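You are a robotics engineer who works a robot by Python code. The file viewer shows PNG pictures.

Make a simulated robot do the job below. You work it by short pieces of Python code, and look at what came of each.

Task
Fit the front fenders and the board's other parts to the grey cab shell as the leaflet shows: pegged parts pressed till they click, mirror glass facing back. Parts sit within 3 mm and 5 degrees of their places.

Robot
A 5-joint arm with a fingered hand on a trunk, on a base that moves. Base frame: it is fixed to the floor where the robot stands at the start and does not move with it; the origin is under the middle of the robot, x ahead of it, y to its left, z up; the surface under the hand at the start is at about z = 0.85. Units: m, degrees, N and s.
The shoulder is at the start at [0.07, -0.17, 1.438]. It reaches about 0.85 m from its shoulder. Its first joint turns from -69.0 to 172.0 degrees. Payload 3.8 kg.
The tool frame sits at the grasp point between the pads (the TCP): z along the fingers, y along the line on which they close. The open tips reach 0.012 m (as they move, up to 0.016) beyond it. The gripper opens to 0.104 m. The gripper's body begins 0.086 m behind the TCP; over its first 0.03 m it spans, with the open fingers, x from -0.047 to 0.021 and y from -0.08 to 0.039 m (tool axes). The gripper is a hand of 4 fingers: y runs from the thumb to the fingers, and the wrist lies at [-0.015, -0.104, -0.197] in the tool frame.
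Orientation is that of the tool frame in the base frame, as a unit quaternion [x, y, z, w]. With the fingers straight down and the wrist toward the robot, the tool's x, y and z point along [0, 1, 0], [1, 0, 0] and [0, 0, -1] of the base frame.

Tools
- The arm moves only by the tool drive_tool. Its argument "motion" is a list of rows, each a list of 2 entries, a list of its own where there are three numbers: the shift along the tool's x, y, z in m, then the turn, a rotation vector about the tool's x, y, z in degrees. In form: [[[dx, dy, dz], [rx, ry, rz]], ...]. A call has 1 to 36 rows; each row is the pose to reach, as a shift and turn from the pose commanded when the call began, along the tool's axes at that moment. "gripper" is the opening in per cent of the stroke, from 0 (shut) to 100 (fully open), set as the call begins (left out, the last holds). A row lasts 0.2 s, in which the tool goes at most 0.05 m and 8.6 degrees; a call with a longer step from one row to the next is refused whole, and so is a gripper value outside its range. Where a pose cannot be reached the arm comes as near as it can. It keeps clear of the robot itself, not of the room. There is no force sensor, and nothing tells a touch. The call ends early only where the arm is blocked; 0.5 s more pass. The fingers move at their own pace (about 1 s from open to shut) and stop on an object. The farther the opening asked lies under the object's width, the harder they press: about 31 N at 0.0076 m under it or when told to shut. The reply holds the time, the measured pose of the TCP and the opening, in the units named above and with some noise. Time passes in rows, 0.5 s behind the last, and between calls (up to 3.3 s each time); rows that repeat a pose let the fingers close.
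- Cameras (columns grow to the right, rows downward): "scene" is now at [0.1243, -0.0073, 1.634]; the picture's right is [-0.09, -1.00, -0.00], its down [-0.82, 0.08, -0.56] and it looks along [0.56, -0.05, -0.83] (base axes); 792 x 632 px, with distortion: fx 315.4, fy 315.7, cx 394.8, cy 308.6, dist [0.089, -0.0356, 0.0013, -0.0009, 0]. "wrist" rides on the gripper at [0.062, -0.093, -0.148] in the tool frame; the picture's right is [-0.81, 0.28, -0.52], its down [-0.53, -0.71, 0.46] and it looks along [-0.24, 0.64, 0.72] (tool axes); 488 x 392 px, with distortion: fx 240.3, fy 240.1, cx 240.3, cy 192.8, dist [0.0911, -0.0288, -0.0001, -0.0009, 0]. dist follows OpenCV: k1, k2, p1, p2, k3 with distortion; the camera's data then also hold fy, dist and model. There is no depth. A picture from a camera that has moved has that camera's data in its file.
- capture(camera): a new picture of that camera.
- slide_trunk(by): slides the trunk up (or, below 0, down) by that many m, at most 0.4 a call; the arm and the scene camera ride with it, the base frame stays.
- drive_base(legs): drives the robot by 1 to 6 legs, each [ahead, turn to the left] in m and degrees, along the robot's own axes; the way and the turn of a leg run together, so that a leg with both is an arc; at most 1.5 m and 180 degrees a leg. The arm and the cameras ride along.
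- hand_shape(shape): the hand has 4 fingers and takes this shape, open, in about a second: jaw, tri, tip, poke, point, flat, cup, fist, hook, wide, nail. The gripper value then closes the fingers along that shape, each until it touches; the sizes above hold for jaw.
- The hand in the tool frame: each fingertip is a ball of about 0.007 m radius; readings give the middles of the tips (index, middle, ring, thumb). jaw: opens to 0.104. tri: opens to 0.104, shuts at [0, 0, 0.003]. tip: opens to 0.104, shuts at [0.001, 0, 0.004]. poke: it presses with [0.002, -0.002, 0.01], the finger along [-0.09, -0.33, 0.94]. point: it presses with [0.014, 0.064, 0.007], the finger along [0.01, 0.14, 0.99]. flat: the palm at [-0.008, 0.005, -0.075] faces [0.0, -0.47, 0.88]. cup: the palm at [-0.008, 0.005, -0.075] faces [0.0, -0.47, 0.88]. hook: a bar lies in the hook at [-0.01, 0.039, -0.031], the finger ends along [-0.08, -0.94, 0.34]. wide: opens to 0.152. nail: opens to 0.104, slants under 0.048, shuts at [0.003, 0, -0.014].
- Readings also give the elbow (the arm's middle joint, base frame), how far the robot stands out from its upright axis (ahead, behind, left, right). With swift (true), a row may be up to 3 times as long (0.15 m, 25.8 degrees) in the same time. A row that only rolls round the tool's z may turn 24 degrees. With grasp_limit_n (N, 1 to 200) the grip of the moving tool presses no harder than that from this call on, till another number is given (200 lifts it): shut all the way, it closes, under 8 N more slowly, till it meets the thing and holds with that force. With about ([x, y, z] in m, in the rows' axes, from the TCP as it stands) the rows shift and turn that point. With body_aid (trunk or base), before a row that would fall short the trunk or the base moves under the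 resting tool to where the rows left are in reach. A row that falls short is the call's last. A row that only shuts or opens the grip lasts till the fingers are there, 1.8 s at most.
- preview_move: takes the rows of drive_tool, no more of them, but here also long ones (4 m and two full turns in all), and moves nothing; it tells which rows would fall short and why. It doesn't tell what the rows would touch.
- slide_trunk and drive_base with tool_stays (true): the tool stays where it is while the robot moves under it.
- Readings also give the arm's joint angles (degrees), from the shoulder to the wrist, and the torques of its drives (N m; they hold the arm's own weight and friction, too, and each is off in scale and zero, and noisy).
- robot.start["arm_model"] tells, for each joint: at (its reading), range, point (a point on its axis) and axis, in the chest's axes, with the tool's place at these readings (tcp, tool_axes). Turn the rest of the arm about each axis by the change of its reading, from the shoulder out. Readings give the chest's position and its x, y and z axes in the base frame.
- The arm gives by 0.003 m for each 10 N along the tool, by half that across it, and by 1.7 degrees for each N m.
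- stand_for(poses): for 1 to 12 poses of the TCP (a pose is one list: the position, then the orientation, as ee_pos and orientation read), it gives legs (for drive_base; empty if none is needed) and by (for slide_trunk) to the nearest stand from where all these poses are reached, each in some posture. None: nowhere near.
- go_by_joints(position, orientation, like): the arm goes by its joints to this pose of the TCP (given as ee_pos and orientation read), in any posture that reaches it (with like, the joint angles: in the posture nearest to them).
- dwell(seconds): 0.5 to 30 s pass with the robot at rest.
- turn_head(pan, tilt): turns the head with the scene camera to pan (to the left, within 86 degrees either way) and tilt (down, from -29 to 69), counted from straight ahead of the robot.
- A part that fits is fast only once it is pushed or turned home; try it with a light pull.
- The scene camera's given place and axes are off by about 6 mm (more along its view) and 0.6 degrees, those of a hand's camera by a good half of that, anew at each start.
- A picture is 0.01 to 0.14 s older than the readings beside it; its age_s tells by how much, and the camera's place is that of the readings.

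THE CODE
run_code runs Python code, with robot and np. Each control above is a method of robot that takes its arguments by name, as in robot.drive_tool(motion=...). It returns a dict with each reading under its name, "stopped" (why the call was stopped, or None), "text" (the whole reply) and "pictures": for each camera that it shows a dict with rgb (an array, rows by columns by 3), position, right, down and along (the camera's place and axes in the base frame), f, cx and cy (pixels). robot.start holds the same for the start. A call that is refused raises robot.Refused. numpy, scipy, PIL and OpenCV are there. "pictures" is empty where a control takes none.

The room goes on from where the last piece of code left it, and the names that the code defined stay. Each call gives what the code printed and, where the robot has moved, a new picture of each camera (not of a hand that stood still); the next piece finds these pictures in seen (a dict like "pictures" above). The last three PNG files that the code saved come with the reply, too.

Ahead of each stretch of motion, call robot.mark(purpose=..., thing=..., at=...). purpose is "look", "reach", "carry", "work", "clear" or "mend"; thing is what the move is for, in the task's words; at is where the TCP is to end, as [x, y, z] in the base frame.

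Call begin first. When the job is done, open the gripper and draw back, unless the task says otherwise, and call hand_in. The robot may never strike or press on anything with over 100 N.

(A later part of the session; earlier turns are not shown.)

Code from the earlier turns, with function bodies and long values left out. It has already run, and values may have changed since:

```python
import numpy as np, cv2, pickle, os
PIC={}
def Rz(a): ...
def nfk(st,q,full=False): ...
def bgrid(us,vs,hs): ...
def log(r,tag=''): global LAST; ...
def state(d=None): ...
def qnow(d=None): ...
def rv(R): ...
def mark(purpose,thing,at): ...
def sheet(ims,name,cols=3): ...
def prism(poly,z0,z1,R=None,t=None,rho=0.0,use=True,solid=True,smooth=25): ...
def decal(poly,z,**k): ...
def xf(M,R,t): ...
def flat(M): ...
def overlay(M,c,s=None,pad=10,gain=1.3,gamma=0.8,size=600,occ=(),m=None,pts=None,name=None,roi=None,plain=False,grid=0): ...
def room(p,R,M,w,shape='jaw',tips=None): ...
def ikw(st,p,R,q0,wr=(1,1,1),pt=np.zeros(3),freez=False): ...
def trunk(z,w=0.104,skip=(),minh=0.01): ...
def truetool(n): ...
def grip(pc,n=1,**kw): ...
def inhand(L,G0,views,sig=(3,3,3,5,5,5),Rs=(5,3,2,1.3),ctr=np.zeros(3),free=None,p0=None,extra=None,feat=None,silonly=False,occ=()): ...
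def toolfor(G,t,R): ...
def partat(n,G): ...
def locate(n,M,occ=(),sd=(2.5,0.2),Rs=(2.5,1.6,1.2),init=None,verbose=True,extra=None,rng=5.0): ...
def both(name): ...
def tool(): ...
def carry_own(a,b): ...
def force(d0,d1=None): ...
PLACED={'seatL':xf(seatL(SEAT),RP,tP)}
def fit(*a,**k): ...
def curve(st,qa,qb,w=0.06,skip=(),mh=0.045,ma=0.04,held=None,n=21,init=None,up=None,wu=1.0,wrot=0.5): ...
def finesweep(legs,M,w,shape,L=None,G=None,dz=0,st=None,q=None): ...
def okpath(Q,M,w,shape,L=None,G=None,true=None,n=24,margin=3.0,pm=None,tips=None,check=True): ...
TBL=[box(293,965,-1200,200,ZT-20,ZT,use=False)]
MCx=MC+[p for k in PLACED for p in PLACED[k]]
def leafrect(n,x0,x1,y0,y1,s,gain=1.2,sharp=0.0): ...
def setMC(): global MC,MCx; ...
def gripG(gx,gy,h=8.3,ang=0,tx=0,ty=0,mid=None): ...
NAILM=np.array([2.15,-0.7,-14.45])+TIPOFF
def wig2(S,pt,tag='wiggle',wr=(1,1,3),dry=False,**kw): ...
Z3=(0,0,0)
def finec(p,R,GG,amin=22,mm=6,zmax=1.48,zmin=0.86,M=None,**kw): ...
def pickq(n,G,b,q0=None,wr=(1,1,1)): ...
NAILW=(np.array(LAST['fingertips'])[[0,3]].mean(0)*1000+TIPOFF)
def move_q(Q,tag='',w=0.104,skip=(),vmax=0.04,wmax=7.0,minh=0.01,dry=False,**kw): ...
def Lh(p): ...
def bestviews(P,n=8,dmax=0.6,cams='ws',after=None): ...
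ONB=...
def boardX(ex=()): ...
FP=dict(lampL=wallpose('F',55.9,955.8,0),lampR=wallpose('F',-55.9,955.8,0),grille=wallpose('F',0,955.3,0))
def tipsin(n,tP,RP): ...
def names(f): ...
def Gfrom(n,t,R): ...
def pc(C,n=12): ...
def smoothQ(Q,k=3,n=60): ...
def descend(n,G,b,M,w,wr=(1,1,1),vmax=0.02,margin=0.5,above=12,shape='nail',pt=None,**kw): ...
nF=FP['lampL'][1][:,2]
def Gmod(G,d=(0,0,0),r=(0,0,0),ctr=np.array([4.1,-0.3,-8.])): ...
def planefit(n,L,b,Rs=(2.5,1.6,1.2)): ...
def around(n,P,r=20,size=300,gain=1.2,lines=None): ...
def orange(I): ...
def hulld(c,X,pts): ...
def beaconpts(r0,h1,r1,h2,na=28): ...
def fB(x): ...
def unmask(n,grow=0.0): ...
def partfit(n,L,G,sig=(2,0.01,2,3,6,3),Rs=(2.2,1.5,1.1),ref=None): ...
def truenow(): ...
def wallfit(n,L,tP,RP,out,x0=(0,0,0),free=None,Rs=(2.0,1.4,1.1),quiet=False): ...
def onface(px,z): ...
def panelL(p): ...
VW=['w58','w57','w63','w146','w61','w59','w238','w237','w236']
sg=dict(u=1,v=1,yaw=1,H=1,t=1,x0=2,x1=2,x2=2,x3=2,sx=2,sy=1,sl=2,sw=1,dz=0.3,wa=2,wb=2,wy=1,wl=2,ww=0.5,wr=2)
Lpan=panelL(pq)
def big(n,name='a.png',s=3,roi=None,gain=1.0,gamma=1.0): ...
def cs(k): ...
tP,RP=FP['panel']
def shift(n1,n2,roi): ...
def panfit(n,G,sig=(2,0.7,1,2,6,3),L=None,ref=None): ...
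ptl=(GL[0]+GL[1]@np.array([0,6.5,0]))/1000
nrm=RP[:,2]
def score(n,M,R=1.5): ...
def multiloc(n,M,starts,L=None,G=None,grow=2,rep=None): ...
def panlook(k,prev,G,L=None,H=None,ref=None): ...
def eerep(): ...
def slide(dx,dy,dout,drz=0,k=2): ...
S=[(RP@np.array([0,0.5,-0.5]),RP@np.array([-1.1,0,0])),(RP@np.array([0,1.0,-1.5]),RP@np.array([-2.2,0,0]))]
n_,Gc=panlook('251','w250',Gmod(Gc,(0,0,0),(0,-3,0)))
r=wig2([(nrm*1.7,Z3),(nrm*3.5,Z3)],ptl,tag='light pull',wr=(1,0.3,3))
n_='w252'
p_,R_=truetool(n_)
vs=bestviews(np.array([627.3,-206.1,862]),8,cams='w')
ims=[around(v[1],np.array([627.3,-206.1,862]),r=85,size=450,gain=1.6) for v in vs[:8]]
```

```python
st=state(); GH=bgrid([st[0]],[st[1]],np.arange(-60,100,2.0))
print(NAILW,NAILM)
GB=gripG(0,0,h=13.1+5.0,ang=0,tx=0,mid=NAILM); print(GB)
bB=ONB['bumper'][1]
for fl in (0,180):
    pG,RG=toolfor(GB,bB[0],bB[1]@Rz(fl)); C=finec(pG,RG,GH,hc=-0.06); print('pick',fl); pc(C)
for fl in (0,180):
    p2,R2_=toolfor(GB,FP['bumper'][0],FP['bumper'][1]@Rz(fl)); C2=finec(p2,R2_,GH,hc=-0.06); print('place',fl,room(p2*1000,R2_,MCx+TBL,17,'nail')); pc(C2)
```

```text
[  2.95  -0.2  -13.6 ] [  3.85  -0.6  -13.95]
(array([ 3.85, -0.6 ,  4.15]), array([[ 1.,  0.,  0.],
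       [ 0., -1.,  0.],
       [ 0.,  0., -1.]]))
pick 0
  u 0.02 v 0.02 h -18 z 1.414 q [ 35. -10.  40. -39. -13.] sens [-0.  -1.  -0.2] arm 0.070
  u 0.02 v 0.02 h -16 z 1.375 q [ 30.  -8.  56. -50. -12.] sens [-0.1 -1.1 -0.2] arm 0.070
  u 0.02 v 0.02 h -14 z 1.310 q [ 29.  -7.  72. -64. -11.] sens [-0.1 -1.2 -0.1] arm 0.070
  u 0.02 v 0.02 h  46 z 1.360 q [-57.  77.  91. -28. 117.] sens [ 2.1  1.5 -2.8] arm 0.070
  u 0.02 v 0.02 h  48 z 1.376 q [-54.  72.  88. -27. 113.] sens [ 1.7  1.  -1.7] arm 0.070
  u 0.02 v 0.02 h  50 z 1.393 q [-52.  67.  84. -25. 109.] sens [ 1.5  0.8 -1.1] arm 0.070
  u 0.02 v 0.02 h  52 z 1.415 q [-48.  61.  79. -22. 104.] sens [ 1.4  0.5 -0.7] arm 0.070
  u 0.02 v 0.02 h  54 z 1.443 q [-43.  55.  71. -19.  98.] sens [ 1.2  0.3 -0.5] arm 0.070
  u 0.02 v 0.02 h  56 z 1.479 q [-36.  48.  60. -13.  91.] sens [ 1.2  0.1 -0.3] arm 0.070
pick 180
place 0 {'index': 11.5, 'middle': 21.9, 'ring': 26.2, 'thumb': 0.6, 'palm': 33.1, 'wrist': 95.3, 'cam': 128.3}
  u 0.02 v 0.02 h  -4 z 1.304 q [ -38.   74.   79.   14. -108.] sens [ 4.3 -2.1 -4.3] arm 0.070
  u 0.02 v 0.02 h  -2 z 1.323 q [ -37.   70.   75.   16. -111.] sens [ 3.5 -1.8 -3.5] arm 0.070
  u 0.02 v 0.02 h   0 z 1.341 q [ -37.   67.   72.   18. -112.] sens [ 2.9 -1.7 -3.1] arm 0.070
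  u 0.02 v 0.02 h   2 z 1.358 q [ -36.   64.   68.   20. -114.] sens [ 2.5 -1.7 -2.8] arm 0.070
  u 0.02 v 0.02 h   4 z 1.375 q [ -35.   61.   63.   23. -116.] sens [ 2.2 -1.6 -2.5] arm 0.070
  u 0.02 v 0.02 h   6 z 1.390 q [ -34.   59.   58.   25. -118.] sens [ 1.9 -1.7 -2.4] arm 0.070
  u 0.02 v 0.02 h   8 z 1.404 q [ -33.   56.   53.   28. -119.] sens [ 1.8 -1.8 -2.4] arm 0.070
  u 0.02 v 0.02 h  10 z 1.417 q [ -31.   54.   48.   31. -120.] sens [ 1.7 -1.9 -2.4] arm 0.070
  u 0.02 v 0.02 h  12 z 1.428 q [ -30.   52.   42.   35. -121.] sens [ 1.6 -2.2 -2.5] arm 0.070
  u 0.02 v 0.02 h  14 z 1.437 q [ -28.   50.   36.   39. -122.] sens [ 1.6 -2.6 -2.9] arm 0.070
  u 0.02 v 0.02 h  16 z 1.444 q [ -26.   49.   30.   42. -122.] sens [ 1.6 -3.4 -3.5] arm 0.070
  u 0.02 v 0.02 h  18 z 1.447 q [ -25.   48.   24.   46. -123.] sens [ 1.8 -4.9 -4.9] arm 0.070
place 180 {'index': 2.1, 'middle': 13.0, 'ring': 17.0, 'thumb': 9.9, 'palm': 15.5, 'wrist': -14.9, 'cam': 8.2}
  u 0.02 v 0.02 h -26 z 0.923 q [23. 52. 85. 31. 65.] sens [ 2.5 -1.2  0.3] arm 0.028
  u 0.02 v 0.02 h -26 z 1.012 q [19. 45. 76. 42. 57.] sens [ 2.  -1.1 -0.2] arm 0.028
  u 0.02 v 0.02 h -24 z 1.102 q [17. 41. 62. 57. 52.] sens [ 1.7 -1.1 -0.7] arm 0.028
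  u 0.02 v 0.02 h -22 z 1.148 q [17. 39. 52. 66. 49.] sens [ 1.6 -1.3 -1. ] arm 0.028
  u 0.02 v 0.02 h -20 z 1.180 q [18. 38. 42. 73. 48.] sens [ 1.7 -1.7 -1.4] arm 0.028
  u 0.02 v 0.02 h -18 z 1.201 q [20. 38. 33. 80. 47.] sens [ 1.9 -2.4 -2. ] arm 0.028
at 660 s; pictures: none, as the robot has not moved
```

```python
for tx in (-20,-12,-6,0,6,12,20):
    G_=gripG(0,0,h=13.1+5.0,ang=0,tx=tx,mid=NAILM)
    pG,RG=toolfor(G_,*bB); C=finec(pG,RG,bgrid([st[0]],[st[1]],np.arange(-30,30,1.0)),hc=-0.06)
    p2,R2_=toolfor(G_,*FP['bumper']); C2=finec(p2,R2_,bgrid([st[0]],[st[1]],np.arange(-20,30,1.0)),hc=-0.06)
    print(tx,rv(G_[1]@GB[1].T).round(0),'pick',[(int(c[2]),round(c[3],2)) for c in C][::2],'place',[(int(c[2]),round(c[3],2)) for c in C2][::3],room(p2*1000,R2_,MCx+TBL,17,'nail'))
```

```text
-20 [20.  0.  0.] pick [(12, np.float64(1.46)), (14, np.float64(1.41)), (16, np.float64(1.37)), (18, np.float64(1.35)), (20, np.float64(1.32)), (22, np.float64(1.3)), (24, np.float64(1.27)), (10, np.float64(1.1)), (12, np.float64(1.11)), (14, np.float64(1.11)), (16, np.float64(1.12)), (18, np.float64(1.13)), (20, np.float64(1.14)), (22, np.float64(1.16))] place [(6, np.float64(1.36)), (15, np.float64(1.4)), (18, np.float64(1.41)), (21, np.float64(1.43)), (24, np.float64(1.44)), (27, np.float64(1.44)), (-20, np.float64(1.19)), (-17, np.float64(1.22)), (-14, np.float64(1.25)), (-11, np.float64(1.27)), (-8, np.float64(1.29))] {'index': 16.8, 'middle': 22.7, 'ring': 22.0, 'thumb': -8.8, 'palm': 59.1, 'wrist': 69.3, 'cam': 92.2}
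-12 [12.  0.  0.] pick [(-23, np.float64(1.29)), (-21, np.float64(1.27)), (-19, np.float64(1.25)), (-17, np.float64(1.21)), (27, np.float64(1.46)), (29, np.float64(1.42)), (13, np.float64(1.17)), (15, np.float64(1.17)), (17, np.float64(1.18)), (19, np.float64(1.19)), (21, np.float64(1.2)), (23, np.float64(1.2)), (25, np.float64(1.21)), (29, np.float64(1.24))] place [(5, np.float64(1.36)), (8, np.float64(1.38)), (11, np.float64(1.4)), (14, np.float64(1.41)), (17, np.float64(1.43)), (20, np.float64(1.44)), (-20, np.float64(1.16)), (-17, np.float64(1.19)), (-14, np.float64(1.22)), (-11, np.float64(1.25))] {'index': 14.7, 'middle': 23.8, 'ring': 23.8, 'thumb': -3.3, 'palm': 48.5, 'wrist': 81.7, 'cam': 106.9}
-6 [6. 0. 0.] pick [(-27, np.float64(1.41)), (-25, np.float64(1.4)), (-23, np.float64(1.39)), (-21, np.float64(1.37)), (-19, np.float64(1.34)), (-17, np.float64(1.3)), (-15, np.float64(1.24)), (26, np.float64(1.25)), (28, np.float64(1.26))] place [(-4, np.float64(1.3)), (2, np.float64(1.35)), (5, np.float64(1.37)), (8, np.float64(1.39)), (11, np.float64(1.41)), (14, np.float64(1.43)), (17, np.float64(1.44)), (-20, np.float64(1.14)), (-17, np.float64(1.18))] {'index': 13.1, 'middle': 23.7, 'ring': 25.0, 'thumb': -1.1, 'palm': 40.7, 'wrist': 89.7, 'cam': 118.0}
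0 [0. 0. 0.] pick [(-18, np.float64(1.41)), (-16, np.float64(1.37)), (-14, np.float64(1.31))] place [(-7, np.float64(1.28)), (-2, np.float64(1.32)), (1, np.float64(1.35)), (4, np.float64(1.37)), (7, np.float64(1.4)), (10, np.float64(1.42)), (13, np.float64(1.43)), (16, np.float64(1.44)), (19, np.float64(1.45)), (-17, np.float64(1.16))] {'index': 11.5, 'middle': 21.9, 'ring': 26.2, 'thumb': 0.6, 'palm': 33.1, 'wrist': 95.3, 'cam': 128.3}
6 [-6.  0.  0.] pick [(-14, np.float64(1.41)), (-12, np.float64(1.31))] place [(-10, np.float64(1.24)), (-5, np.float64(1.3)), (-2, np.float64(1.33)), (1, np.float64(1.36)), (4, np.float64(1.39)), (7, np.float64(1.41)), (-20, np.float64(1.1))] {'index': 9.8, 'middle': 20.2, 'ring': 23.9, 'thumb': 2.1, 'palm': 25.8, 'wrist': 83.3, 'cam': 134.1}
12 [-12.   0.   0.] pick [(-12, np.float64(1.42)), (-10, np.float64(1.18))] place [(-12, np.float64(1.22)), (-8, np.float64(1.27)), (-5, np.float64(1.31)), (-2, np.float64(1.34)), (1, np.float64(1.37)), (4, np.float64(1.39)), (7, np.float64(1.41))] {'index': 8.1, 'middle': 16.7, 'ring': 18.1, 'thumb': 3.8, 'palm': 18.8, 'wrist': 70.6, 'cam': 121.1}
20 [-20.   0.   0.] pick [(-9, np.float64(1.24))] place [(-16, np.float64(1.16)), (-13, np.float64(1.21)), (-10, np.float64(1.26)), (-7, np.float64(1.3)), (-4, np.float64(1.33)), (-1, np.float64(1.36)), (2, np.float64(1.38))] {'index': 5.9, 'middle': 10.3, 'ring': 11.1, 'thumb': 6.0, 'palm': 10.1, 'wrist': 53.3, 'cam': 103.3}
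at 660 s; pictures: none, as the robot has not moved
```

```python
for ty in (-24,-16,-8,8,16,24):
    G_=gripG(0,0,h=13.1+5.5,ang=0,tx=2,ty=ty,mid=NAILM)
    pG,RG=toolfor(G_,*bB); C=finec(pG,RG,bgrid([st[0]],[st[1]],np.arange(-30,30,1.0)),hc=-0.06)
    p2,R2_=toolfor(G_,*FP['bumper']); C2=finec(p2,R2_,bgrid([st[0]],[st[1]],np.arange(-14,30,1.0)),hc=-0.06)
    print(ty,rv(G_[1]@GB[1].T).round(0),'pick',[(int(c[2]),round(float(c[3]),2)) for c in C][::2],'place',[(int(c[2]),round(float(c[3]),2)) for c in C2][::3],room(p2*1000,R2_,MCx+TBL,17,'nail'))
```

```text
-24 [-2. 24.  0.] pick [(20, 1.23), (22, 1.27), (24, 1.29), (26, 1.32), (28, 1.34)] place [(1, 1.27), (4, 1.29), (7, 1.31), (10, 1.32), (13, 1.33)] {'index': 11.4, 'middle': 22.2, 'ring': 27.8, 'thumb': 1.6, 'palm': 30.5, 'wrist': 91.4, 'cam': 102.7}
-16 [-2. 16.  0.] pick [(11, 1.23), (13, 1.28), (15, 1.32), (17, 1.34), (19, 1.37), (21, 1.39), (23, 1.41), (25, 1.42), (27, 1.44), (29, 1.45)] place [(-3, 1.27), (2, 1.31), (5, 1.33), (8, 1.34), (11, 1.36), (14, 1.37)] {'index': 11.4, 'middle': 21.9, 'ring': 27.8, 'thumb': 1.6, 'palm': 30.5, 'wrist': 91.7, 'cam': 112.6}
-8 [-2.  8.  0.] pick [(1, 1.27), (3, 1.35), (5, 1.4), (7, 1.44), (9, 1.47)] place [(-9, 1.24), (-2, 1.31), (1, 1.33), (4, 1.35), (7, 1.37), (10, 1.39), (13, 1.4), (16, 1.41)] {'index': 11.4, 'middle': 21.6, 'ring': 27.9, 'thumb': 1.6, 'palm': 30.5, 'wrist': 91.8, 'cam': 122.6}
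8 [-2. -8.  0.] pick [(12, 1.18), (14, 1.2), (16, 1.21), (18, 1.22), (20, 1.23), (22, 1.24), (24, 1.25), (26, 1.26), (28, 1.27)] place [(-8, 1.27), (-4, 1.32), (-1, 1.36), (2, 1.39), (5, 1.42), (8, 1.44), (11, 1.46)] {'index': 11.4, 'middle': 21.1, 'ring': 23.7, 'thumb': 1.5, 'palm': 30.6, 'wrist': 91.4, 'cam': 138.0}
16 [ -2. -16.   0.] pick [(9, 1.11), (11, 1.13), (13, 1.15), (15, 1.17), (17, 1.18), (19, 1.2), (21, 1.21), (23, 1.23), (25, 1.24)] place [(-8, 1.28), (-5, 1.32), (-2, 1.37), (1, 1.41), (4, 1.45), (7, 1.48)] {'index': 11.5, 'middle': 19.5, 'ring': 19.4, 'thumb': 1.5, 'palm': 30.6, 'wrist': 87.7, 'cam': 135.9}
24 [ -2. -24.   0.] pick [(7, 1.02), (9, 1.06), (11, 1.09), (13, 1.12), (15, 1.14), (17, 1.16), (19, 1.18), (21, 1.2), (23, 1.21)] place [(-7, 1.29), (-4, 1.36), (-1, 1.44), (-14, 1.18)] {'index': 11.5, 'middle': 17.5, 'ring': 14.8, 'thumb': 1.5, 'palm': 30.7, 'wrist': 79.6, 'cam': 131.2}
at 660 s; pictures: none, as the robot has not moved
```

```python
st=state(); print(st)
for ty in (-9,-8,-7,-6,-5):
    G_=gripG(0,0,h=13.1+5.8,ang=0,tx=2,ty=ty,mid=NAILM)
    pG,RG=toolfor(G_,*bB); C=finec(pG,RG,bgrid([st[0]],[st[1]],[st[2]]),hc=-0.06); print(ty); pc(C)
    p2,R2_=toolfor(G_,*FP['bumper']); C2=finec(p2,R2_,bgrid([st[0]],[st[1]],[st[2]]),hc=-0.06); pc(C2)
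```

```text
[0.024  0.0185 2.203  1.4672]
-9
  u 0.02 v 0.02 h   2 z 1.252 q [ 24.  10.  93. -82.   0.] sens [-0.2 -1.6  0.2] arm 0.044
  u 0.02 v 0.02 h   2 z 1.335 q [ -37.   67.   63.   33. -117.] sens [ 2.9 -2.5 -3.7] arm 0.070
-8
  u 0.02 v 0.02 h   2 z 1.322 q [ 21.   9.  83. -69.   1.] sens [-0.2 -1.4  0.2] arm 0.070
  u 0.02 v 0.02 h   2 z 1.338 q [ -37.   66.   63.   31. -117.] sens [ 2.8 -2.4 -3.5] arm 0.070
-7
  u 0.02 v 0.02 h   2 z 1.390 q [ 20.   8.  70. -56.   1.] sens [-0.1 -1.2  0.2] arm 0.070
  u 0.02 v 0.02 h   2 z 1.342 q [ -37.   66.   63.   30. -117.] sens [ 2.7 -2.3 -3.4] arm 0.070
-6
  u 0.02 v 0.02 h   2 z 1.462 q [ 24.   7.  49. -39.   1.] sens [-0.1 -1.   0.2] arm 0.070
  u 0.02 v 0.02 h   2 z 1.345 q [ -36.   65.   64.   29. -117.] sens [ 2.6 -2.2 -3.3] arm 0.070
-5
  u 0.02 v 0.02 h   2 z 1.348 q [ -36.   65.   64.   28. -117.] sens [ 2.6 -2.1 -3.1] arm 0.070
at 660 s; pictures: none, as the robot has not moved
```

```python
GB=gripG(0,0,h=13.1+5.8,ang=0,tx=2,ty=-7.4,mid=NAILM); pG,RG=toolfor(GB,*bB)
C=finec(pG,RG,bgrid([st[0]],[st[1]],[st[2]]),hc=-0.06); pc(C); zB=C[0,3]; stP=st.copy(); stP[3]=zB
print(room(pG*1000,RG,boardX(('bumper',)),30,'nail'))
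qG=ikw(stP,pG,RG,np.array([20,8,75,-60,1.])); qpre=ikw(stP,pG+[0,0,0.045],RG,qG); print(qG,qpre,nfk(st,qpre)[0])
p0,R0=tool(); q1=ikw(st,p0+nF*0.03,R0,qnow())
Q=smoothQ([q1]+curve(st,q1,qpre,w=0.03,mh=0.035),1.2); P=np.array([nfk(st,q)[0] for q in Q]); print((P[::6]*1000).round(0))
okpath(Q,MCx+TBL+boardX(),30,'nail',true=truetool('w252'),margin=3,check=False)
move_q(Q,'to bumper',w=0.03,skip=('cab',),dry=True)
```

```text
u 0.02 v 0.02 h   2 z 1.362 q [ 20.   9.  76. -61.   1.] sens [-0.1 -1.3  0.2] arm 0.070
{'index': 9.2, 'middle': 16.9, 'ring': 26.1, 'thumb': 11.2, 'palm': 61.7, 'wrist': 108.6, 'cam': 131.8}
[ 20.0696   8.7011  76.0189 -61.4648   1.3461] [ 20.7326   9.2378  84.0432 -70.1634   1.3462] [ 0.6273 -0.2117  1.0079]
[[ 406. -596. 1010.]
 [ 366. -556.  977.]
 [ 354. -498.  953.]
 [ 374. -451.  955.]
 [ 414. -416.  972.]
 [ 458. -389.  990.]
 [ 498. -361.  997.]
 [ 535. -324.  991.]
 [ 571. -281.  987.]
 [ 605. -239.  995.]]
room {'index': (6.2, 0.0), 'middle': (14.7, 0.0), 'ring': (15.9, 0.0), 'thumb': (3.3, 0.0)} qm 21.8
[27, 1] rows {'hand': 0.032, 'at': 0.49, 'arm': 0.07, 'self': 0.054, 'qm': 21.7} every row is in reach
at 660 s; pictures: scene, wrist
```

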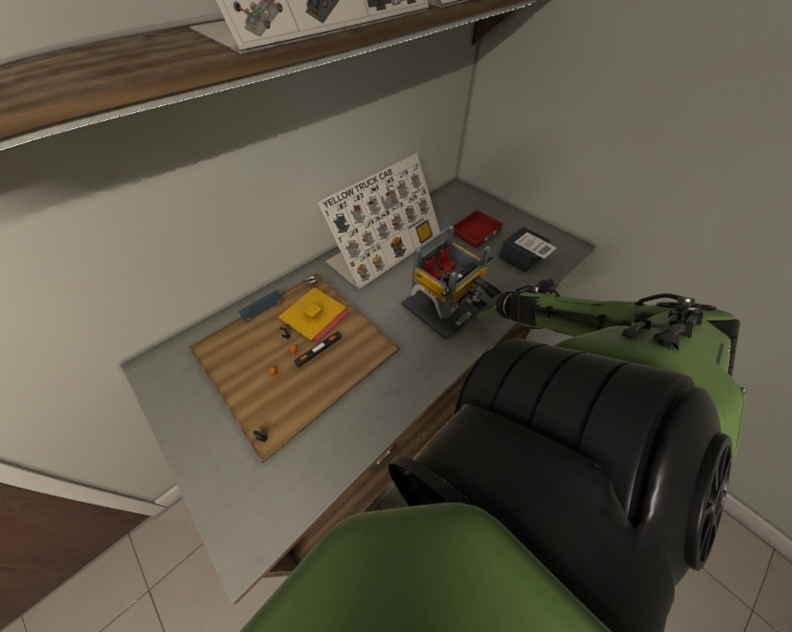

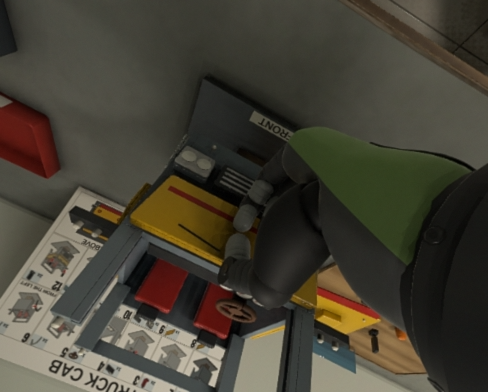

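```python
mark('reach','bumper',pG)
r=move_q(Q,'to bumper',w=0.03,skip=('cab',),gripper=29,grasp_limit_n=200,wmax=8.0); assert not r['stopped']
assert finesweep([],boardX(),30,'nail',dz=zB-state()[3])>10
r=trunk(zB,w=0.03,skip=('parts',))
w_,s_=both('253'); locate('w253',boardX(),rng=5); unmask('w253')
multiloc('w253',boardX(),[(0,0,0),(0,1.2,0),(1.2,0,0),(0,0,1.5),(0,0,-1.5)])
bL=planefit('w253',Lbum,bB); o=pickq('w253',GB,bL)
overlay(boardX(),'w253',size=1200,gain=1.3,roi=(0,0,488,392),name='/workdir/a.png')
```

```text
[23, 1] rows {'hand': 0.032, 'at': 0.49, 'arm': 0.07, 'self': 0.054, 'qm': 21.7} every row is in reach
t 666.9 stop None | st [0.0236 0.0187 2.2157 1.4667] q [ 20.3   9.2  84.4 -70.1   1.5] 
  tcp [ 0.6256 -0.2107  1.0072] y [ 0.9985 -0.0436 -0.0323] z [-0.0379 -0.1337 -0.9903] w 0.0295 nail
fine sweep {'hand': 42.3}
trunk None [0.023  0.0184 2.2157 1.3634]
w253 n 739 mad 0.33 true-cam [ 0.1 -0.8 -1.2] [0.06 0.1  0.02] true-ee [-1.7  0.8 -0.9] true-fk [ 0.1 -0.8 -1.2]
w253 (0, 0, 0) score 608 n 1134 mad 0.32 true-fk [-0.1 -0.8 -0.7] [0.04 0.19 0.  ]
w253 (0, 1.2, 0) score 610 n 1133 mad 0.32 true-fk [-0.1 -0.8 -0.7] [0.04 0.2  0.  ]
w253 (1.2, 0, 0) score 609 n 1131 mad 0.31 true-fk [-0.1 -0.8 -0.7] [0.05 0.21 0.  ]
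w253 (0, 0, 1.5) score 610 n 1131 mad 0.32 true-fk [-0.1 -0.8 -0.6] [0.04 0.22 0.  ]
w253 (0, 0, -1.5) score 609 n 1133 mad 0.32 true-fk [-0.1 -0.8 -0.8] [0.04 0.18 0.01]
u=0.07(0.04) v=-0.16(0.08) yaw=-0.05(0.06)
   w253:n345/0.26
[ 627.4 -206.2  852.5] [[-0.3, -20.4, 60.0], [0.4, 24.9, 64.8]]
z 1.3521 [ 20.2   8.8  78.  -63.4   1.4] left [-0.  0. -0.] room (241.0, 257.6)
at 669 s; pictures: scene, wrist, a.png
```

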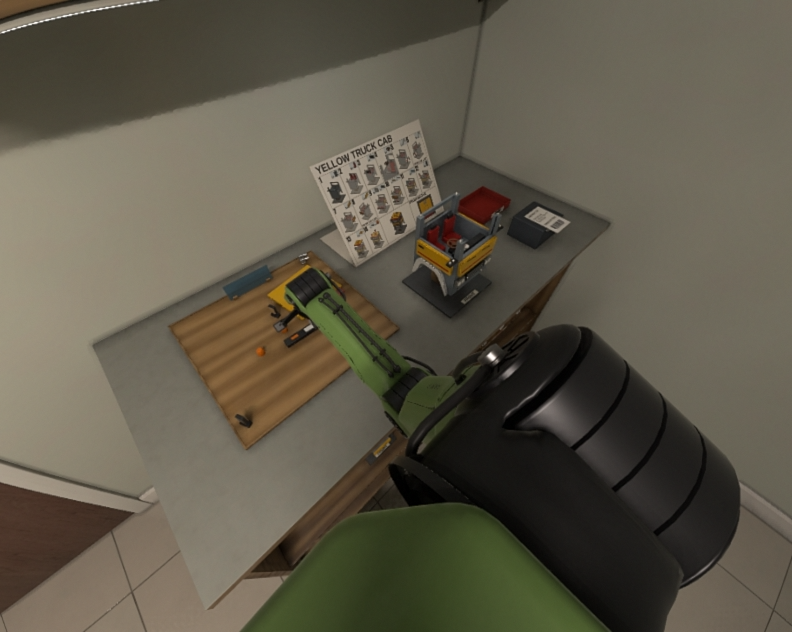

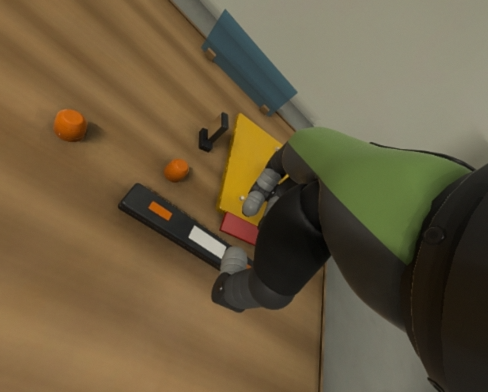

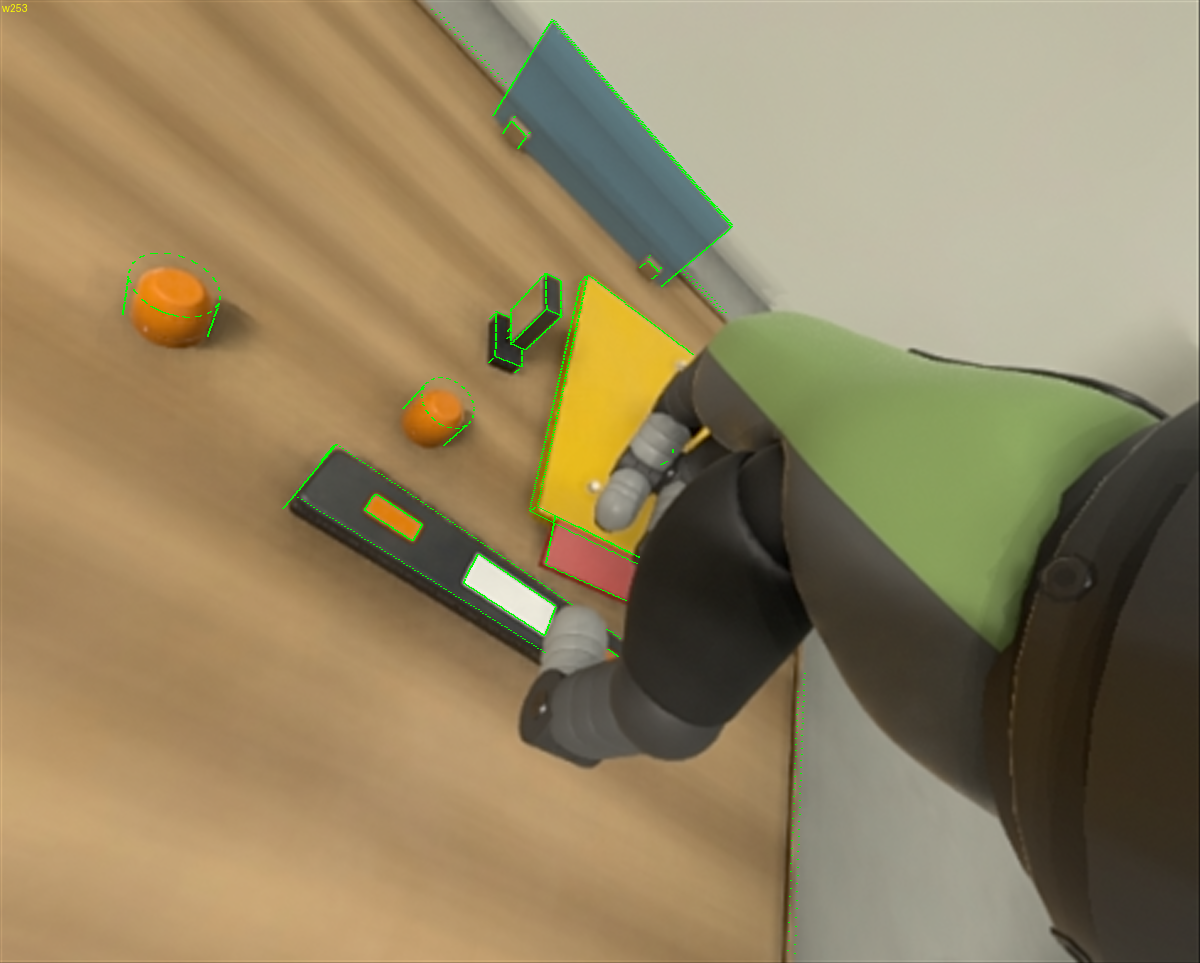

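```python
print(LAST['fingertips'])
descend('w253',GB,(bL[0]+[0,0,0.5],bL[1]),boardX(('bumper',)),30,above=15,pt=NAILM/1000); d_free=LAST
def blook(k,prev,L,G,ex,b=None,ref=None,starts=((0,0,0),(0,0,1.2),(0,1.0,0))):
    both(k); n='w'+k; PIC[n]['own']=carry_own(prev,n); unmask(n,0)
    multiloc(n,boardX(ex),starts,L,G,grow=3)
    if b is None: return n
    b2=planefit(n,L,b); G0=Gfrom(n,*b2); print(G0[0].round(1),rv(G0[1]@(G if ref is None else ref)[1].T).round(1),'wanted',(G if ref is None else ref)[0].round(1)); return n,b2,G0
n_,bL,G0=blook('254','w253',Lbum,GB,('bumper',),bL); print(force(PIC['w253']['read']))
overlay(xf(Lbum,bL[1],bL[0]),n_,size=900,gain=1.6,roi=(110,150,330,330),name='/workdir/a.png')
```

```text
[[0.0023, 0.0222, -0.0122], [-0.0086, -0.0038, -0.0464], [-0.0245, -0.0076, -0.0553], [0.0023, -0.0232, -0.0154]]
left [-0.    0.11 -0.08]
room {'index': (9.6, 1.0), 'middle': (17.3, 1.0), 'thumb': (11.7, 1.0)} qm 31.6
[4] rows {'hand': 0.208, 'at': 0.99, 'arm': 0.07, 'self': 0.06, 'qm': 31.6} every row is in reach
t 670.0 stop None | st [0.0233 0.0184 2.2157 1.3635] q [ 20.1   8.7  75.8 -61.3   1.4] 
  tcp [ 0.6274 -0.2118  0.8587] y [ 0.9986 -0.0392 -0.0346] z [-0.0394 -0.1278 -0.991 ] w 0.0295 nail
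w254 (0, 0, 0) score 357 n 619 mad 0.38 true-fk [-0.1 -0.2 -1.4] [0.11 0.09 0.04]
w254 (0, 0, 1.2) score 358 n 621 mad 0.38 true-fk [-0.1 -0.1 -1.4] [0.12 0.1  0.04]
w254 (0, 1.0, 0) score 355 n 620 mad 0.39 true-fk [-0.1 -0.1 -1.4] [0.11 0.09 0.04]
u=-0.58(0.05) v=-0.02(0.06) yaw=-0.15(0.08)
   w254:n341/0.34
[ 626.8 -206.3  852.5] [[-0.2, -22.6, 14.7], [0.2, 22.6, 19.5]]
[6.1 0.2 3.7] [-0.1 -0.1  0.2] wanted [6.3 0.1 4.8]
[-0.6 -0.4  1.4]
at 670 s; pictures: scene, wrist, a.png
```

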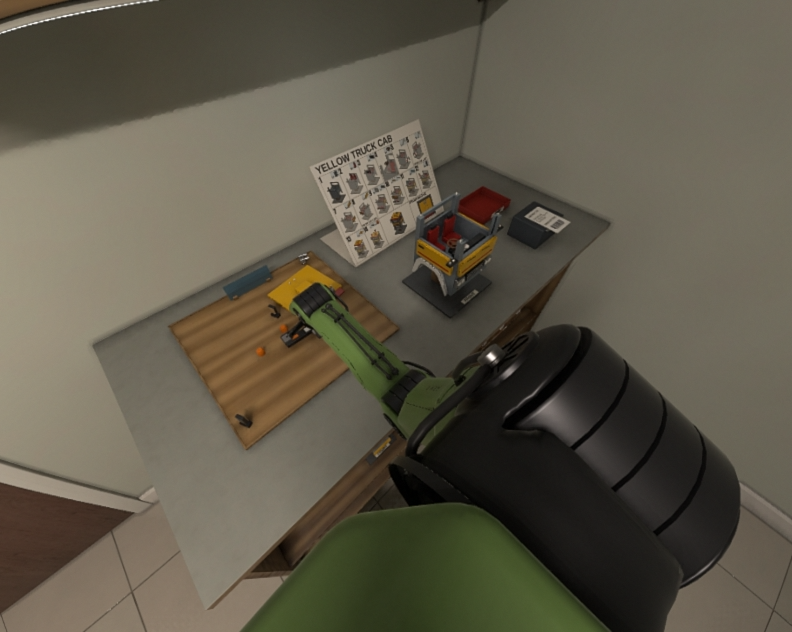

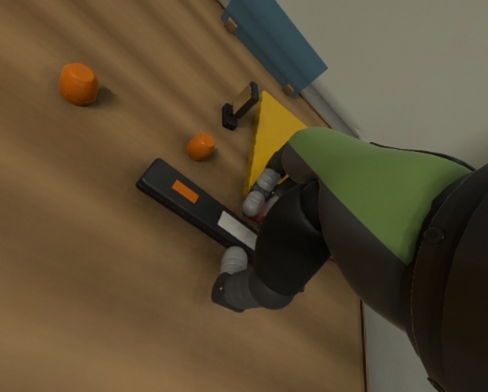

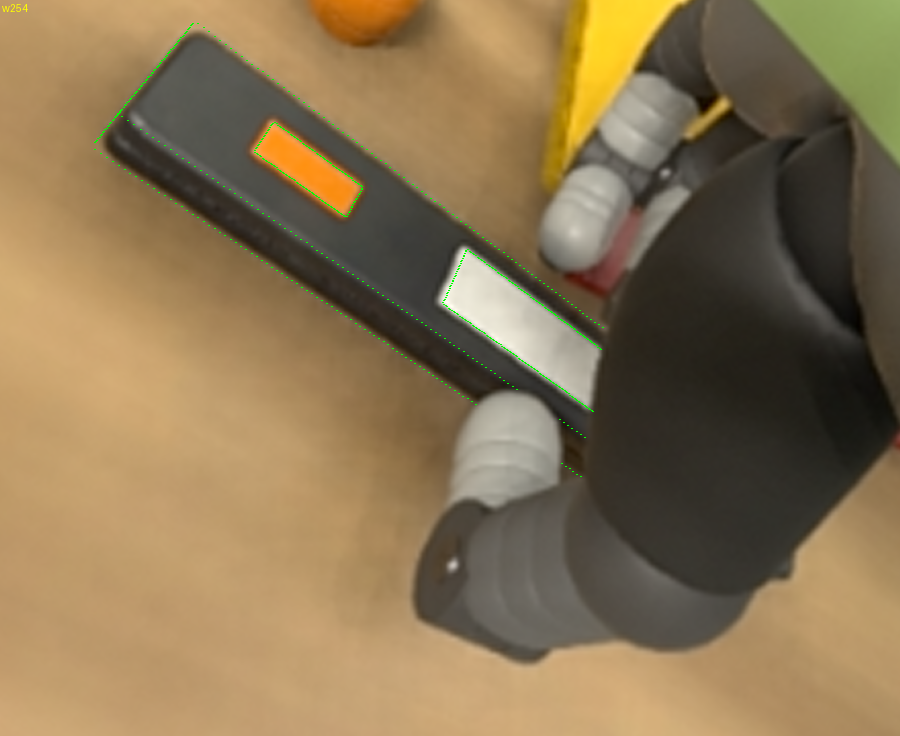

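```python
r=wig2([(np.array([0,0,1.2]),Z3)],NAILM/1000,tag='set depth')
r=grip(0,1,grasp_limit_n=5); r=grip(0,1,grasp_limit_n=15); print(force(d_free))
n_,bL,G0=blook('255','w254',Lbum,G0,('bumper',),bL,ref=GB)
overlay(xf(Lbum,bL[1],bL[0]),n_,size=900,gain=1.6,roi=(110,150,330,330),name='/workdir/a.png')
```

```text
planned turn [-0.02  0.   -0.  ] shift [0.  0.  1.2]
set depth went [-0.6 -0.9  1.4] [-0.1  -0.   -0.02] w 0.0295 None
grip None 0.0148 [[0.0028, 0.0135, -0.0126], [-0.0078, -0.0047, -0.0531], [-0.0247, -0.0075, -0.0612], [0.0031, -0.017, -0.0144]]
grip None 0.0132 [[0.0055, 0.0135, -0.0127], [-0.0089, -0.0024, -0.0584], [-0.0253, -0.0045, -0.0648], [0.0029, -0.0173, -0.0135]]
[-1.1 -0.2 -0.8]
w255 (0, 0, 0) score 361 n 623 mad 0.43 true-fk [ 0.6  0.4 -1.1] [0.18 0.02 0.02]
w255 (0, 0, 1.2) score 363 n 623 mad 0.42 true-fk [ 0.5  0.5 -1. ] [0.18 0.03 0.03]
w255 (0, 1.0, 0) score 360 n 616 mad 0.42 true-fk [ 0.5  0.4 -1. ] [0.16 0.04 0.03]
u=-1.95(0.08) v=1.31(0.10) yaw=-0.58(0.46)
   w255:n165/0.88
[ 624.9 -204.9  852.5] [[1.7, -15.7, 17.3], [-1.1, 15.0, 19.5]]
[ 8.  -1.5  5.7] [ 0.  -0.1  0.7] wanted [6.3 0.1 4.8]
at 673 s; pictures: scene, wrist, a.png
```

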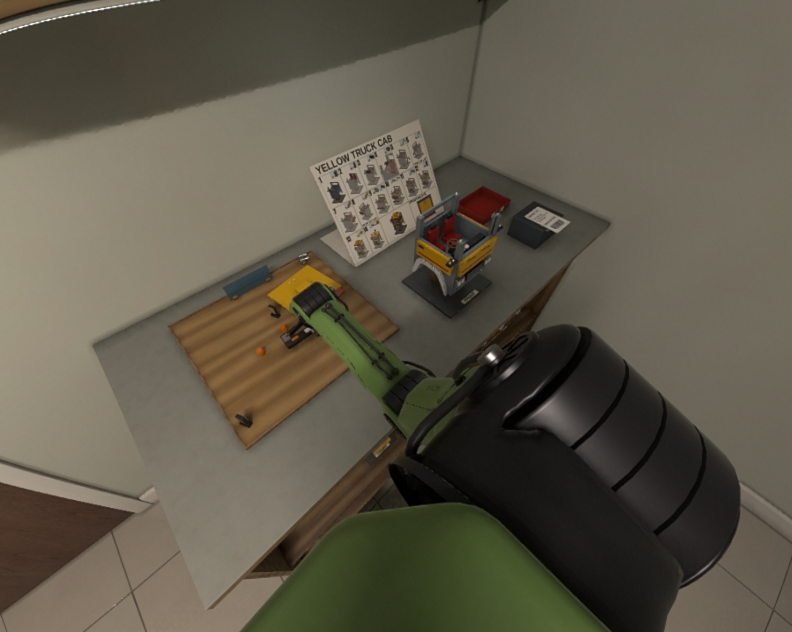

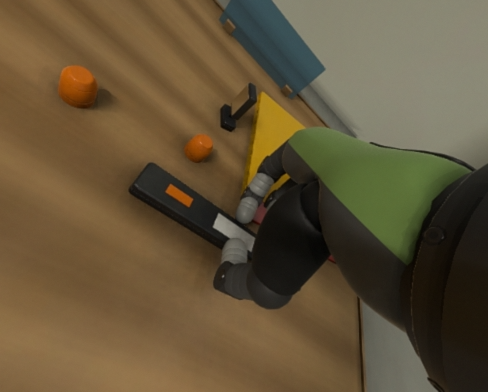

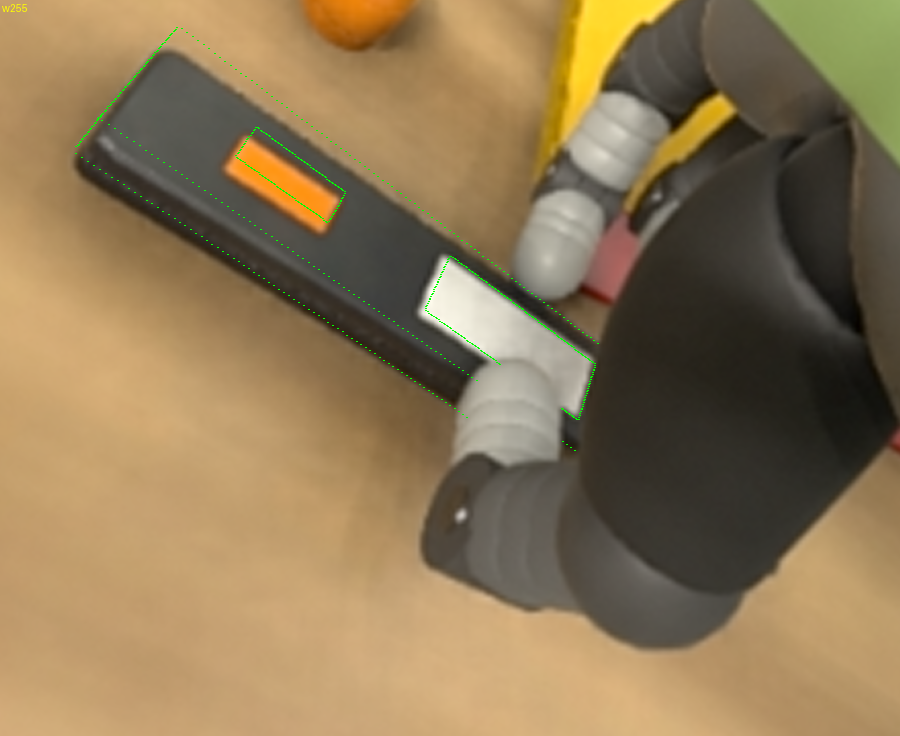

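```python
unmask(n_,-1)
for dy in (2,4,6):
    b_=(bL[0]+[-1,0,0],bL[1]@Rz(dy)); b2=planefit(n_,Lbum,b_,Rs=(4,2.5,1.6,1.2)); G_=Gfrom(n_,*b2); print(G_[0].round(1),rv(G_[1]@GB[1].T).round(1))
overlay(xf(Lbum,b2[1],b2[0]),n_,size=900,gain=1.6,roi=(110,150,330,330),name='/workdir/a.png')
```

```text
u=0.80(0.05) v=0.04(0.06) yaw=0.53(0.08)
   w255:n347/0.45
[ 624.7 -204.9  852.5] [[0.9, -15.9, 17.3], [-0.5, 14.9, 19.5]]
[ 8.  -1.7  5.7] [-0.3 -0.2 -1.8]
u=0.80(0.05) v=0.04(0.06) yaw=-1.46(0.08)
   w255:n349/0.45
[ 624.7 -204.9  852.5] [[0.9, -15.9, 17.3], [-0.5, 14.9, 19.5]]
[ 8.  -1.7  5.7] [-0.3 -0.2 -1.8]
u=0.80(0.05) v=0.04(0.06) yaw=-3.46(0.08)
   w255:n348/0.45
[ 624.7 -204.9  852.5] [[0.9, -15.9, 17.3], [-0.5, 14.9, 19.5]]
[ 8.  -1.7  5.7] [-0.3 -0.2 -1.8]
at 673 s; pictures: a.png
```

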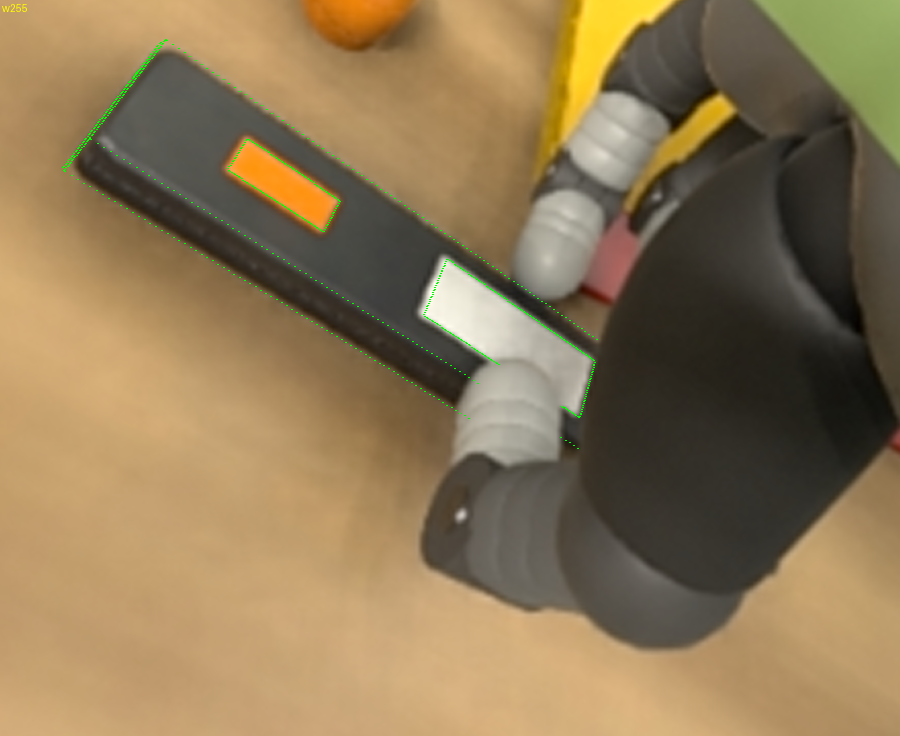

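```python
bL=b2; G0=Gfrom(n_,*bL); tP,RP=FP['bumper']; Hb=np.array([[-49.9,0],[49.9,0]]); pT_,RT_=toolfor(G0,tP,RP); mark('carry','bumper',pT_)
r=wig2([(np.array([0,0,z]),Z3) for z in (6,14,26)],NAILM/1000,tag='lift'); assert r['gripper_width']>0.008
n_=blook('256','w255',Lbum,G0,('bumper',))
def gfit(n,L,G,ref,sig=(2,1,1,3,6,3),Rs=(4,2.5,1.6,1.1)):
    unmask(n,-1.0); G3=inhand(L,G,[n],sig=sig,Rs=Rs,ctr=np.array([4.1,-0.3,-8.])); print(G3[0].round(2),rv(G3[1]@ref[1].T).round(1),tipsin(n,*partat(n,G3))[1]); return G3
GL=gfit(n_,Lbum,G0,GB)
overlay(xf(Lbum,*partat(n_,GL)[::-1]),n_,size=900,gain=1.6,roi=(110,150,330,330),name='/workdir/a.png')
```

```text
planned turn [-0.38  0.01 -0.02] shift [ 0.  0. 26.]
lift went [ 0.8  0.5 26.4] [-0.34 -0.39  0.03] w 0.0127 None
w256 (0, 0, 0) score 381 n 661 mad 0.35 true-fk [ 0.1 -0.4 -1.5] [ 0.11  0.02 -0.03]
w256 (0, 0, 1.2) score 382 n 663 mad 0.34 true-fk [ 0.1 -0.3 -1.4] [ 0.12  0.03 -0.03]
w256 (0, 1.0, 0) score 380 n 664 mad 0.35 true-fk [ 0.1 -0.3 -1.5] [ 0.1   0.01 -0.03]
tx=-0.13(0.05) ty=0.83(0.13) tz=2.10(0.18) rx=-1.05(0.34) ry=-1.04(0.25) rz=-2.11(0.16)
   w256:n456/0.19
[ 7.57 -0.72  7.91] [-1.3 -1.2 -3.9] [[-0.4, -15.1, 18.1], [0.5, 15.4, 21.9]]
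at 674 s; pictures: scene, wrist, a.png
```

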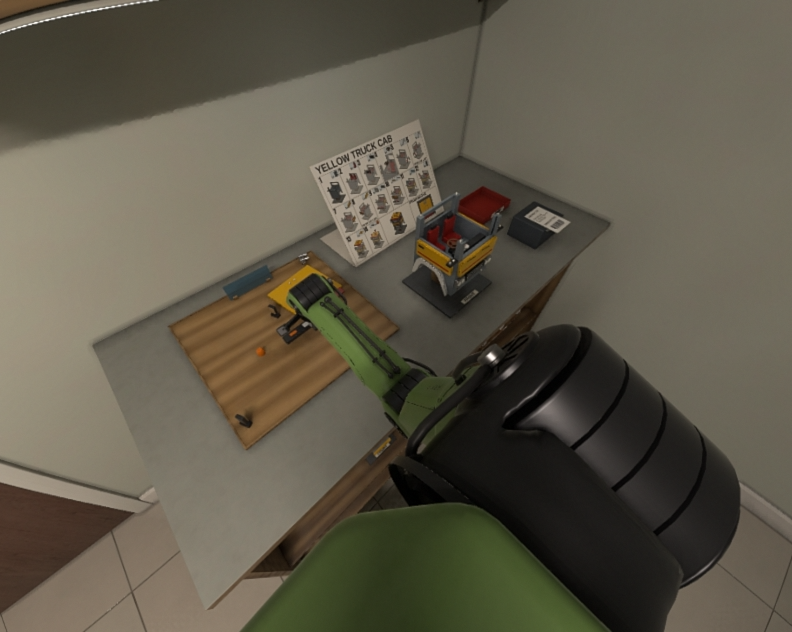

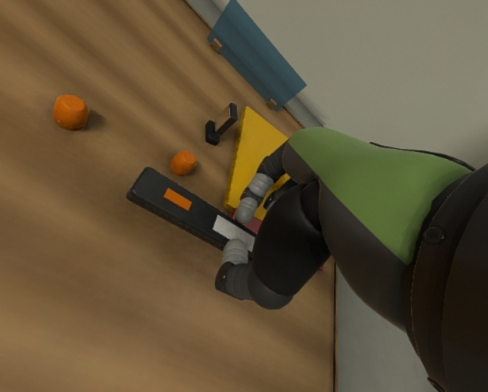

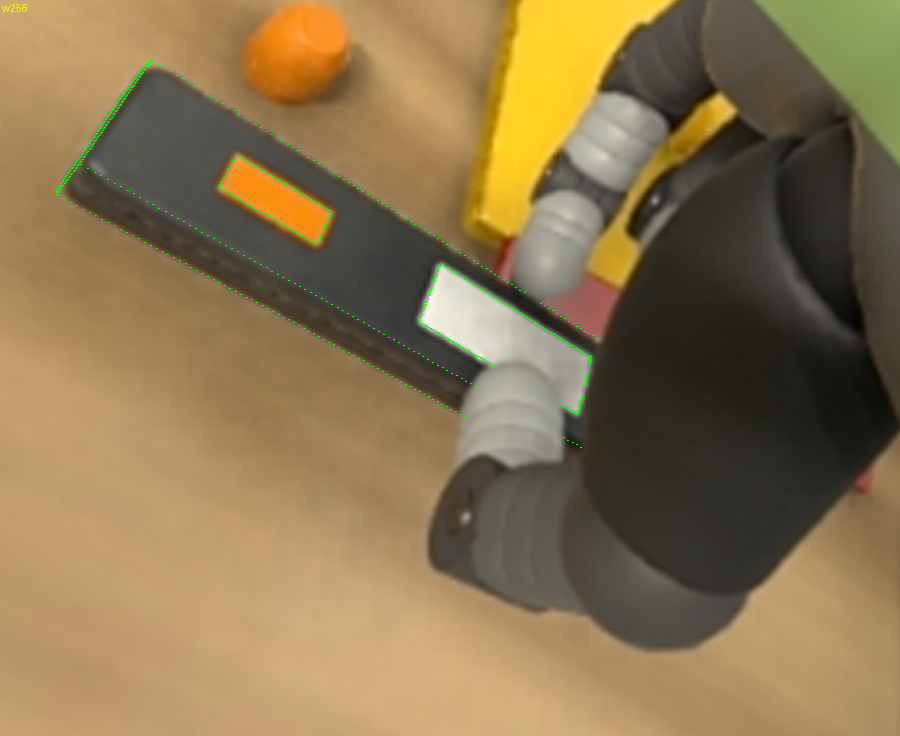

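```python
def rectp(cx,cy,l,w): return [(cx-l/2,cy-w/2),(cx+l/2,cy-w/2),(cx+l/2,cy+w/2),(cx-l/2,cy+w/2)]
def bumL(p):
    L=[prism(rectp(0,0,p['L'],p['W']),0,p['t'])]
    L.append(decal(rectp(0,0,p['pl'],p['pw']),p['t']+p['dz']))
    for s in (-1,1): L.append(decal(rectp(s*p['ox'],0,p['ol'],p['ow']),p['t']+p['dz']))
    return L
pb=dict(u=627.35,v=-206.07,yaw=87.95,z=852.5,L=150.2,W=21.9,t=13.1,pl=35.4,pw=11.8,dz=0.4,ox=48.,ol=17.6,ow=6.7)
vs=[v[1] for v in bestviews(np.array([627.3,-206.1,862]),30,cams='w') if int(v[1][1:])<255]; print(vs)
VW=[n for n in ['w238','w146','w148','w253','w254','w237','w58','w57','w63','w61','w59'] if n in PIC]
for n in VW:
    if PIC[n].get('own') is not None: unmask(n,0.5)
sg=dict(u=1,v=1,yaw=1,z=0.7,L=2,W=1,t=1,pl=1,pw=1,dz=0.5,ox=1,ol=1,ow=1)
pb2=fit(lambda p:xf(bumL(p),Rz(p['yaw']),np.array([p['u'],p['v'],p['z']])),pb,sg,VW,Rs=(3,2,1.4,1.1),own=np.array([1.0]*3+[0.1]*3))
sheet([overlay(M,c,size=450,gain=1.6) for M,c in zip(fit.Ms,fit.cams)],'/workdir/a.png',4)
```

```text
Traceback (most recent call last):
  File "code573", line 8, in <module>
    vs=[v[1] for v in bestviews(np.array([627.3,-206.1,862]),30,cams='w') if int(v[1][1:])<255]; print(vs)
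                                                                             ~~~^^^^^^^^^^
ValueError: invalid literal for int() with base 10: '23b'
at 674 s; pictures: none, as the robot has not moved
```

```python
vs=[v[1] for v in bestviews(np.array([627.3,-206.1,862]),30,cams='w')]; print(vs)
VW=[n for n in ['w238','w146','w148','w253','w254','w237','w58','w57','w63','w61','w59'] if n in PIC]
for n in VW:
    if PIC[n].get('own') is not None: unmask(n,0.5)
sg=dict(u=1,v=1,yaw=1,z=0.7,L=2,W=1,t=1,pl=1,pw=1,dz=0.5,ox=1,ol=1,ow=1)
pb2=fit(lambda p:xf(bumL(p),Rz(p['yaw']),np.array([p['u'],p['v'],p['z']])),pb,sg,VW,Rs=(3,2,1.4,1.1),own=np.array([1.0]*3+[0.1]*3))
sheet([overlay(M,c,size=450,gain=1.6) for M,c in zip(fit.Ms,fit.cams)],'/workdir/a.png',4)
```

```text
['w254', 'w255', 'w256', 'w253', 'w238', 'w239', 'w146', 'w147', 'w237', 'w148', 'w240', 'w241', 'w242', 'w145', 'w236', 'w177', 'w176', 'w178', 'w155', 'w74', 'w16', 'w18', 'w19', 'w20', 'w23b', 'w24', 'w17', 'w21', 'w22', 'w23a']
u=627.63(0.47) v=-206.01(0.49) yaw=87.91(0.05) z=852.58(0.49) L=149.92(0.46) W=21.87(0.08) t=11.29(0.06) pl=35.49(0.21) pw=11.89(0.08) dz=1.20(0.05) ox=47.87(0.18) ol=17.71(0.18) ow=6.79(0.09)
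   w238:n278/0.19 w146:n296/0.19 w148:n295/0.12 w253:n324/0.13 w254:n327/0.13 w237:n268/0.19 w58:n0/0.00 w57:n0/0.00 w63:n0/0.00 w61:n0/0.00 w59:n0/0.00
   own w238 [-0.64 -0.07  0.5  -0.05  0.    0.09]
   own w146 [ 0.21 -0.42  0.08 -0.07 -0.01 -0.16]
   own w148 [ 0.24  0.41  0.33 -0.08 -0.02 -0.01]
   own w253 [-0.21  0.29 -0.5   0.06  0.01 -0.01]
   own w254 [ 0.16  0.18 -1.29  0.07  0.05 -0.09]
   own w237 [-0.64  0.16  0.11 -0.04  0.02  0.1 ]
   own w58 [0. 0. 0. 0. 0. 0.]
   own w57 [0. 0. 0. 0. 0. 0.]
   own w63 [0. 0. 0. 0. 0. 0.]
   own w61 [0. 0. 0. 0. 0. 0.]
   own w59 [0. 0. 0. 0. 0. 0.]
at 674 s; pictures: none, as the robot has not moved
```

```python
Lbum0=Lbum; Lbum=bumL(pb2)
unmask('w255',-1); b2=planefit('w255',Lbum,bL,Rs=(3,2,1.4,1.1)); G0=Gfrom('w255',*b2); print(G0[0].round(1),rv(G0[1]@GB[1].T).round(1))
G5=gfit('w255',Lbum,G0,GB,sig=(2,2,2,3,6,3))
G4=gfit('w254',Lbum,Gfrom('w254',np.array([627.6,-206,852.5]),Rz(87.9)),GB,sig=(2,2,2,3,6,3)); print(partat('w254',G4)[0])
GL=gfit('w256',Lbum,GL,GB,sig=(2,2,2,3,6,3))
print(PIC['w256']['read']['fingertips'])
overlay(xf(Lbum,*partat(n_,GL)[::-1]),n_,size=1000,gain=2.0,roi=(120,160,290,290),name='/workdir/a.png')
```

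```text
u=0.70(0.05) v=0.11(0.04) yaw=-0.05(0.06)
   w255:n344/0.20
[ 625.4 -204.8  852.5] [[0.8, -15.2, 17.3], [-0.6, 15.6, 19.5]]
[ 8.1 -1.   5.7] [-0.3 -0.2 -1.7]
tx=0.04(0.04) ty=0.37(0.12) tz=0.48(0.17) rx=0.75(0.24) ry=-0.66(0.28) rz=0.28(0.19)
   w255:n425/0.14
[ 8.02 -0.76  6.19] [ 0.5 -0.8 -1.4] [[0.9, -14.8, 18.0], [-0.8, 16.0, 19.8]]
tx=-0.04(0.04) ty=0.85(0.17) tz=1.22(0.24) rx=0.47(0.23) ry=0.49(0.23) rz=-0.22(0.17)
   w254:n476/0.14
[6.49 1.74 4.83] [ 0.4  0.3 -0.1] [[-0.3, -21.0, 16.1], [0.3, 24.3, 20.6]]
[ 628.2981 -206.1156  851.2605]
tx=0.03(0.04) ty=-0.01(0.11) tz=-1.22(0.16) rx=1.27(0.27) ry=-0.08(0.20) rz=-0.09(0.14)
   w256:n456/0.17
[ 7.58 -1.09  6.68] [-0.  -1.3 -4. ] [[-0.5, -15.1, 17.2], [0.3, 15.6, 20.3]]
[[0.0045, 0.0134, -0.0114], [-0.0083, -0.0021, -0.0591], [-0.0264, -0.0037, -0.066], [0.0029, -0.0173, -0.0135]]
at 674 s; pictures: a.png
```

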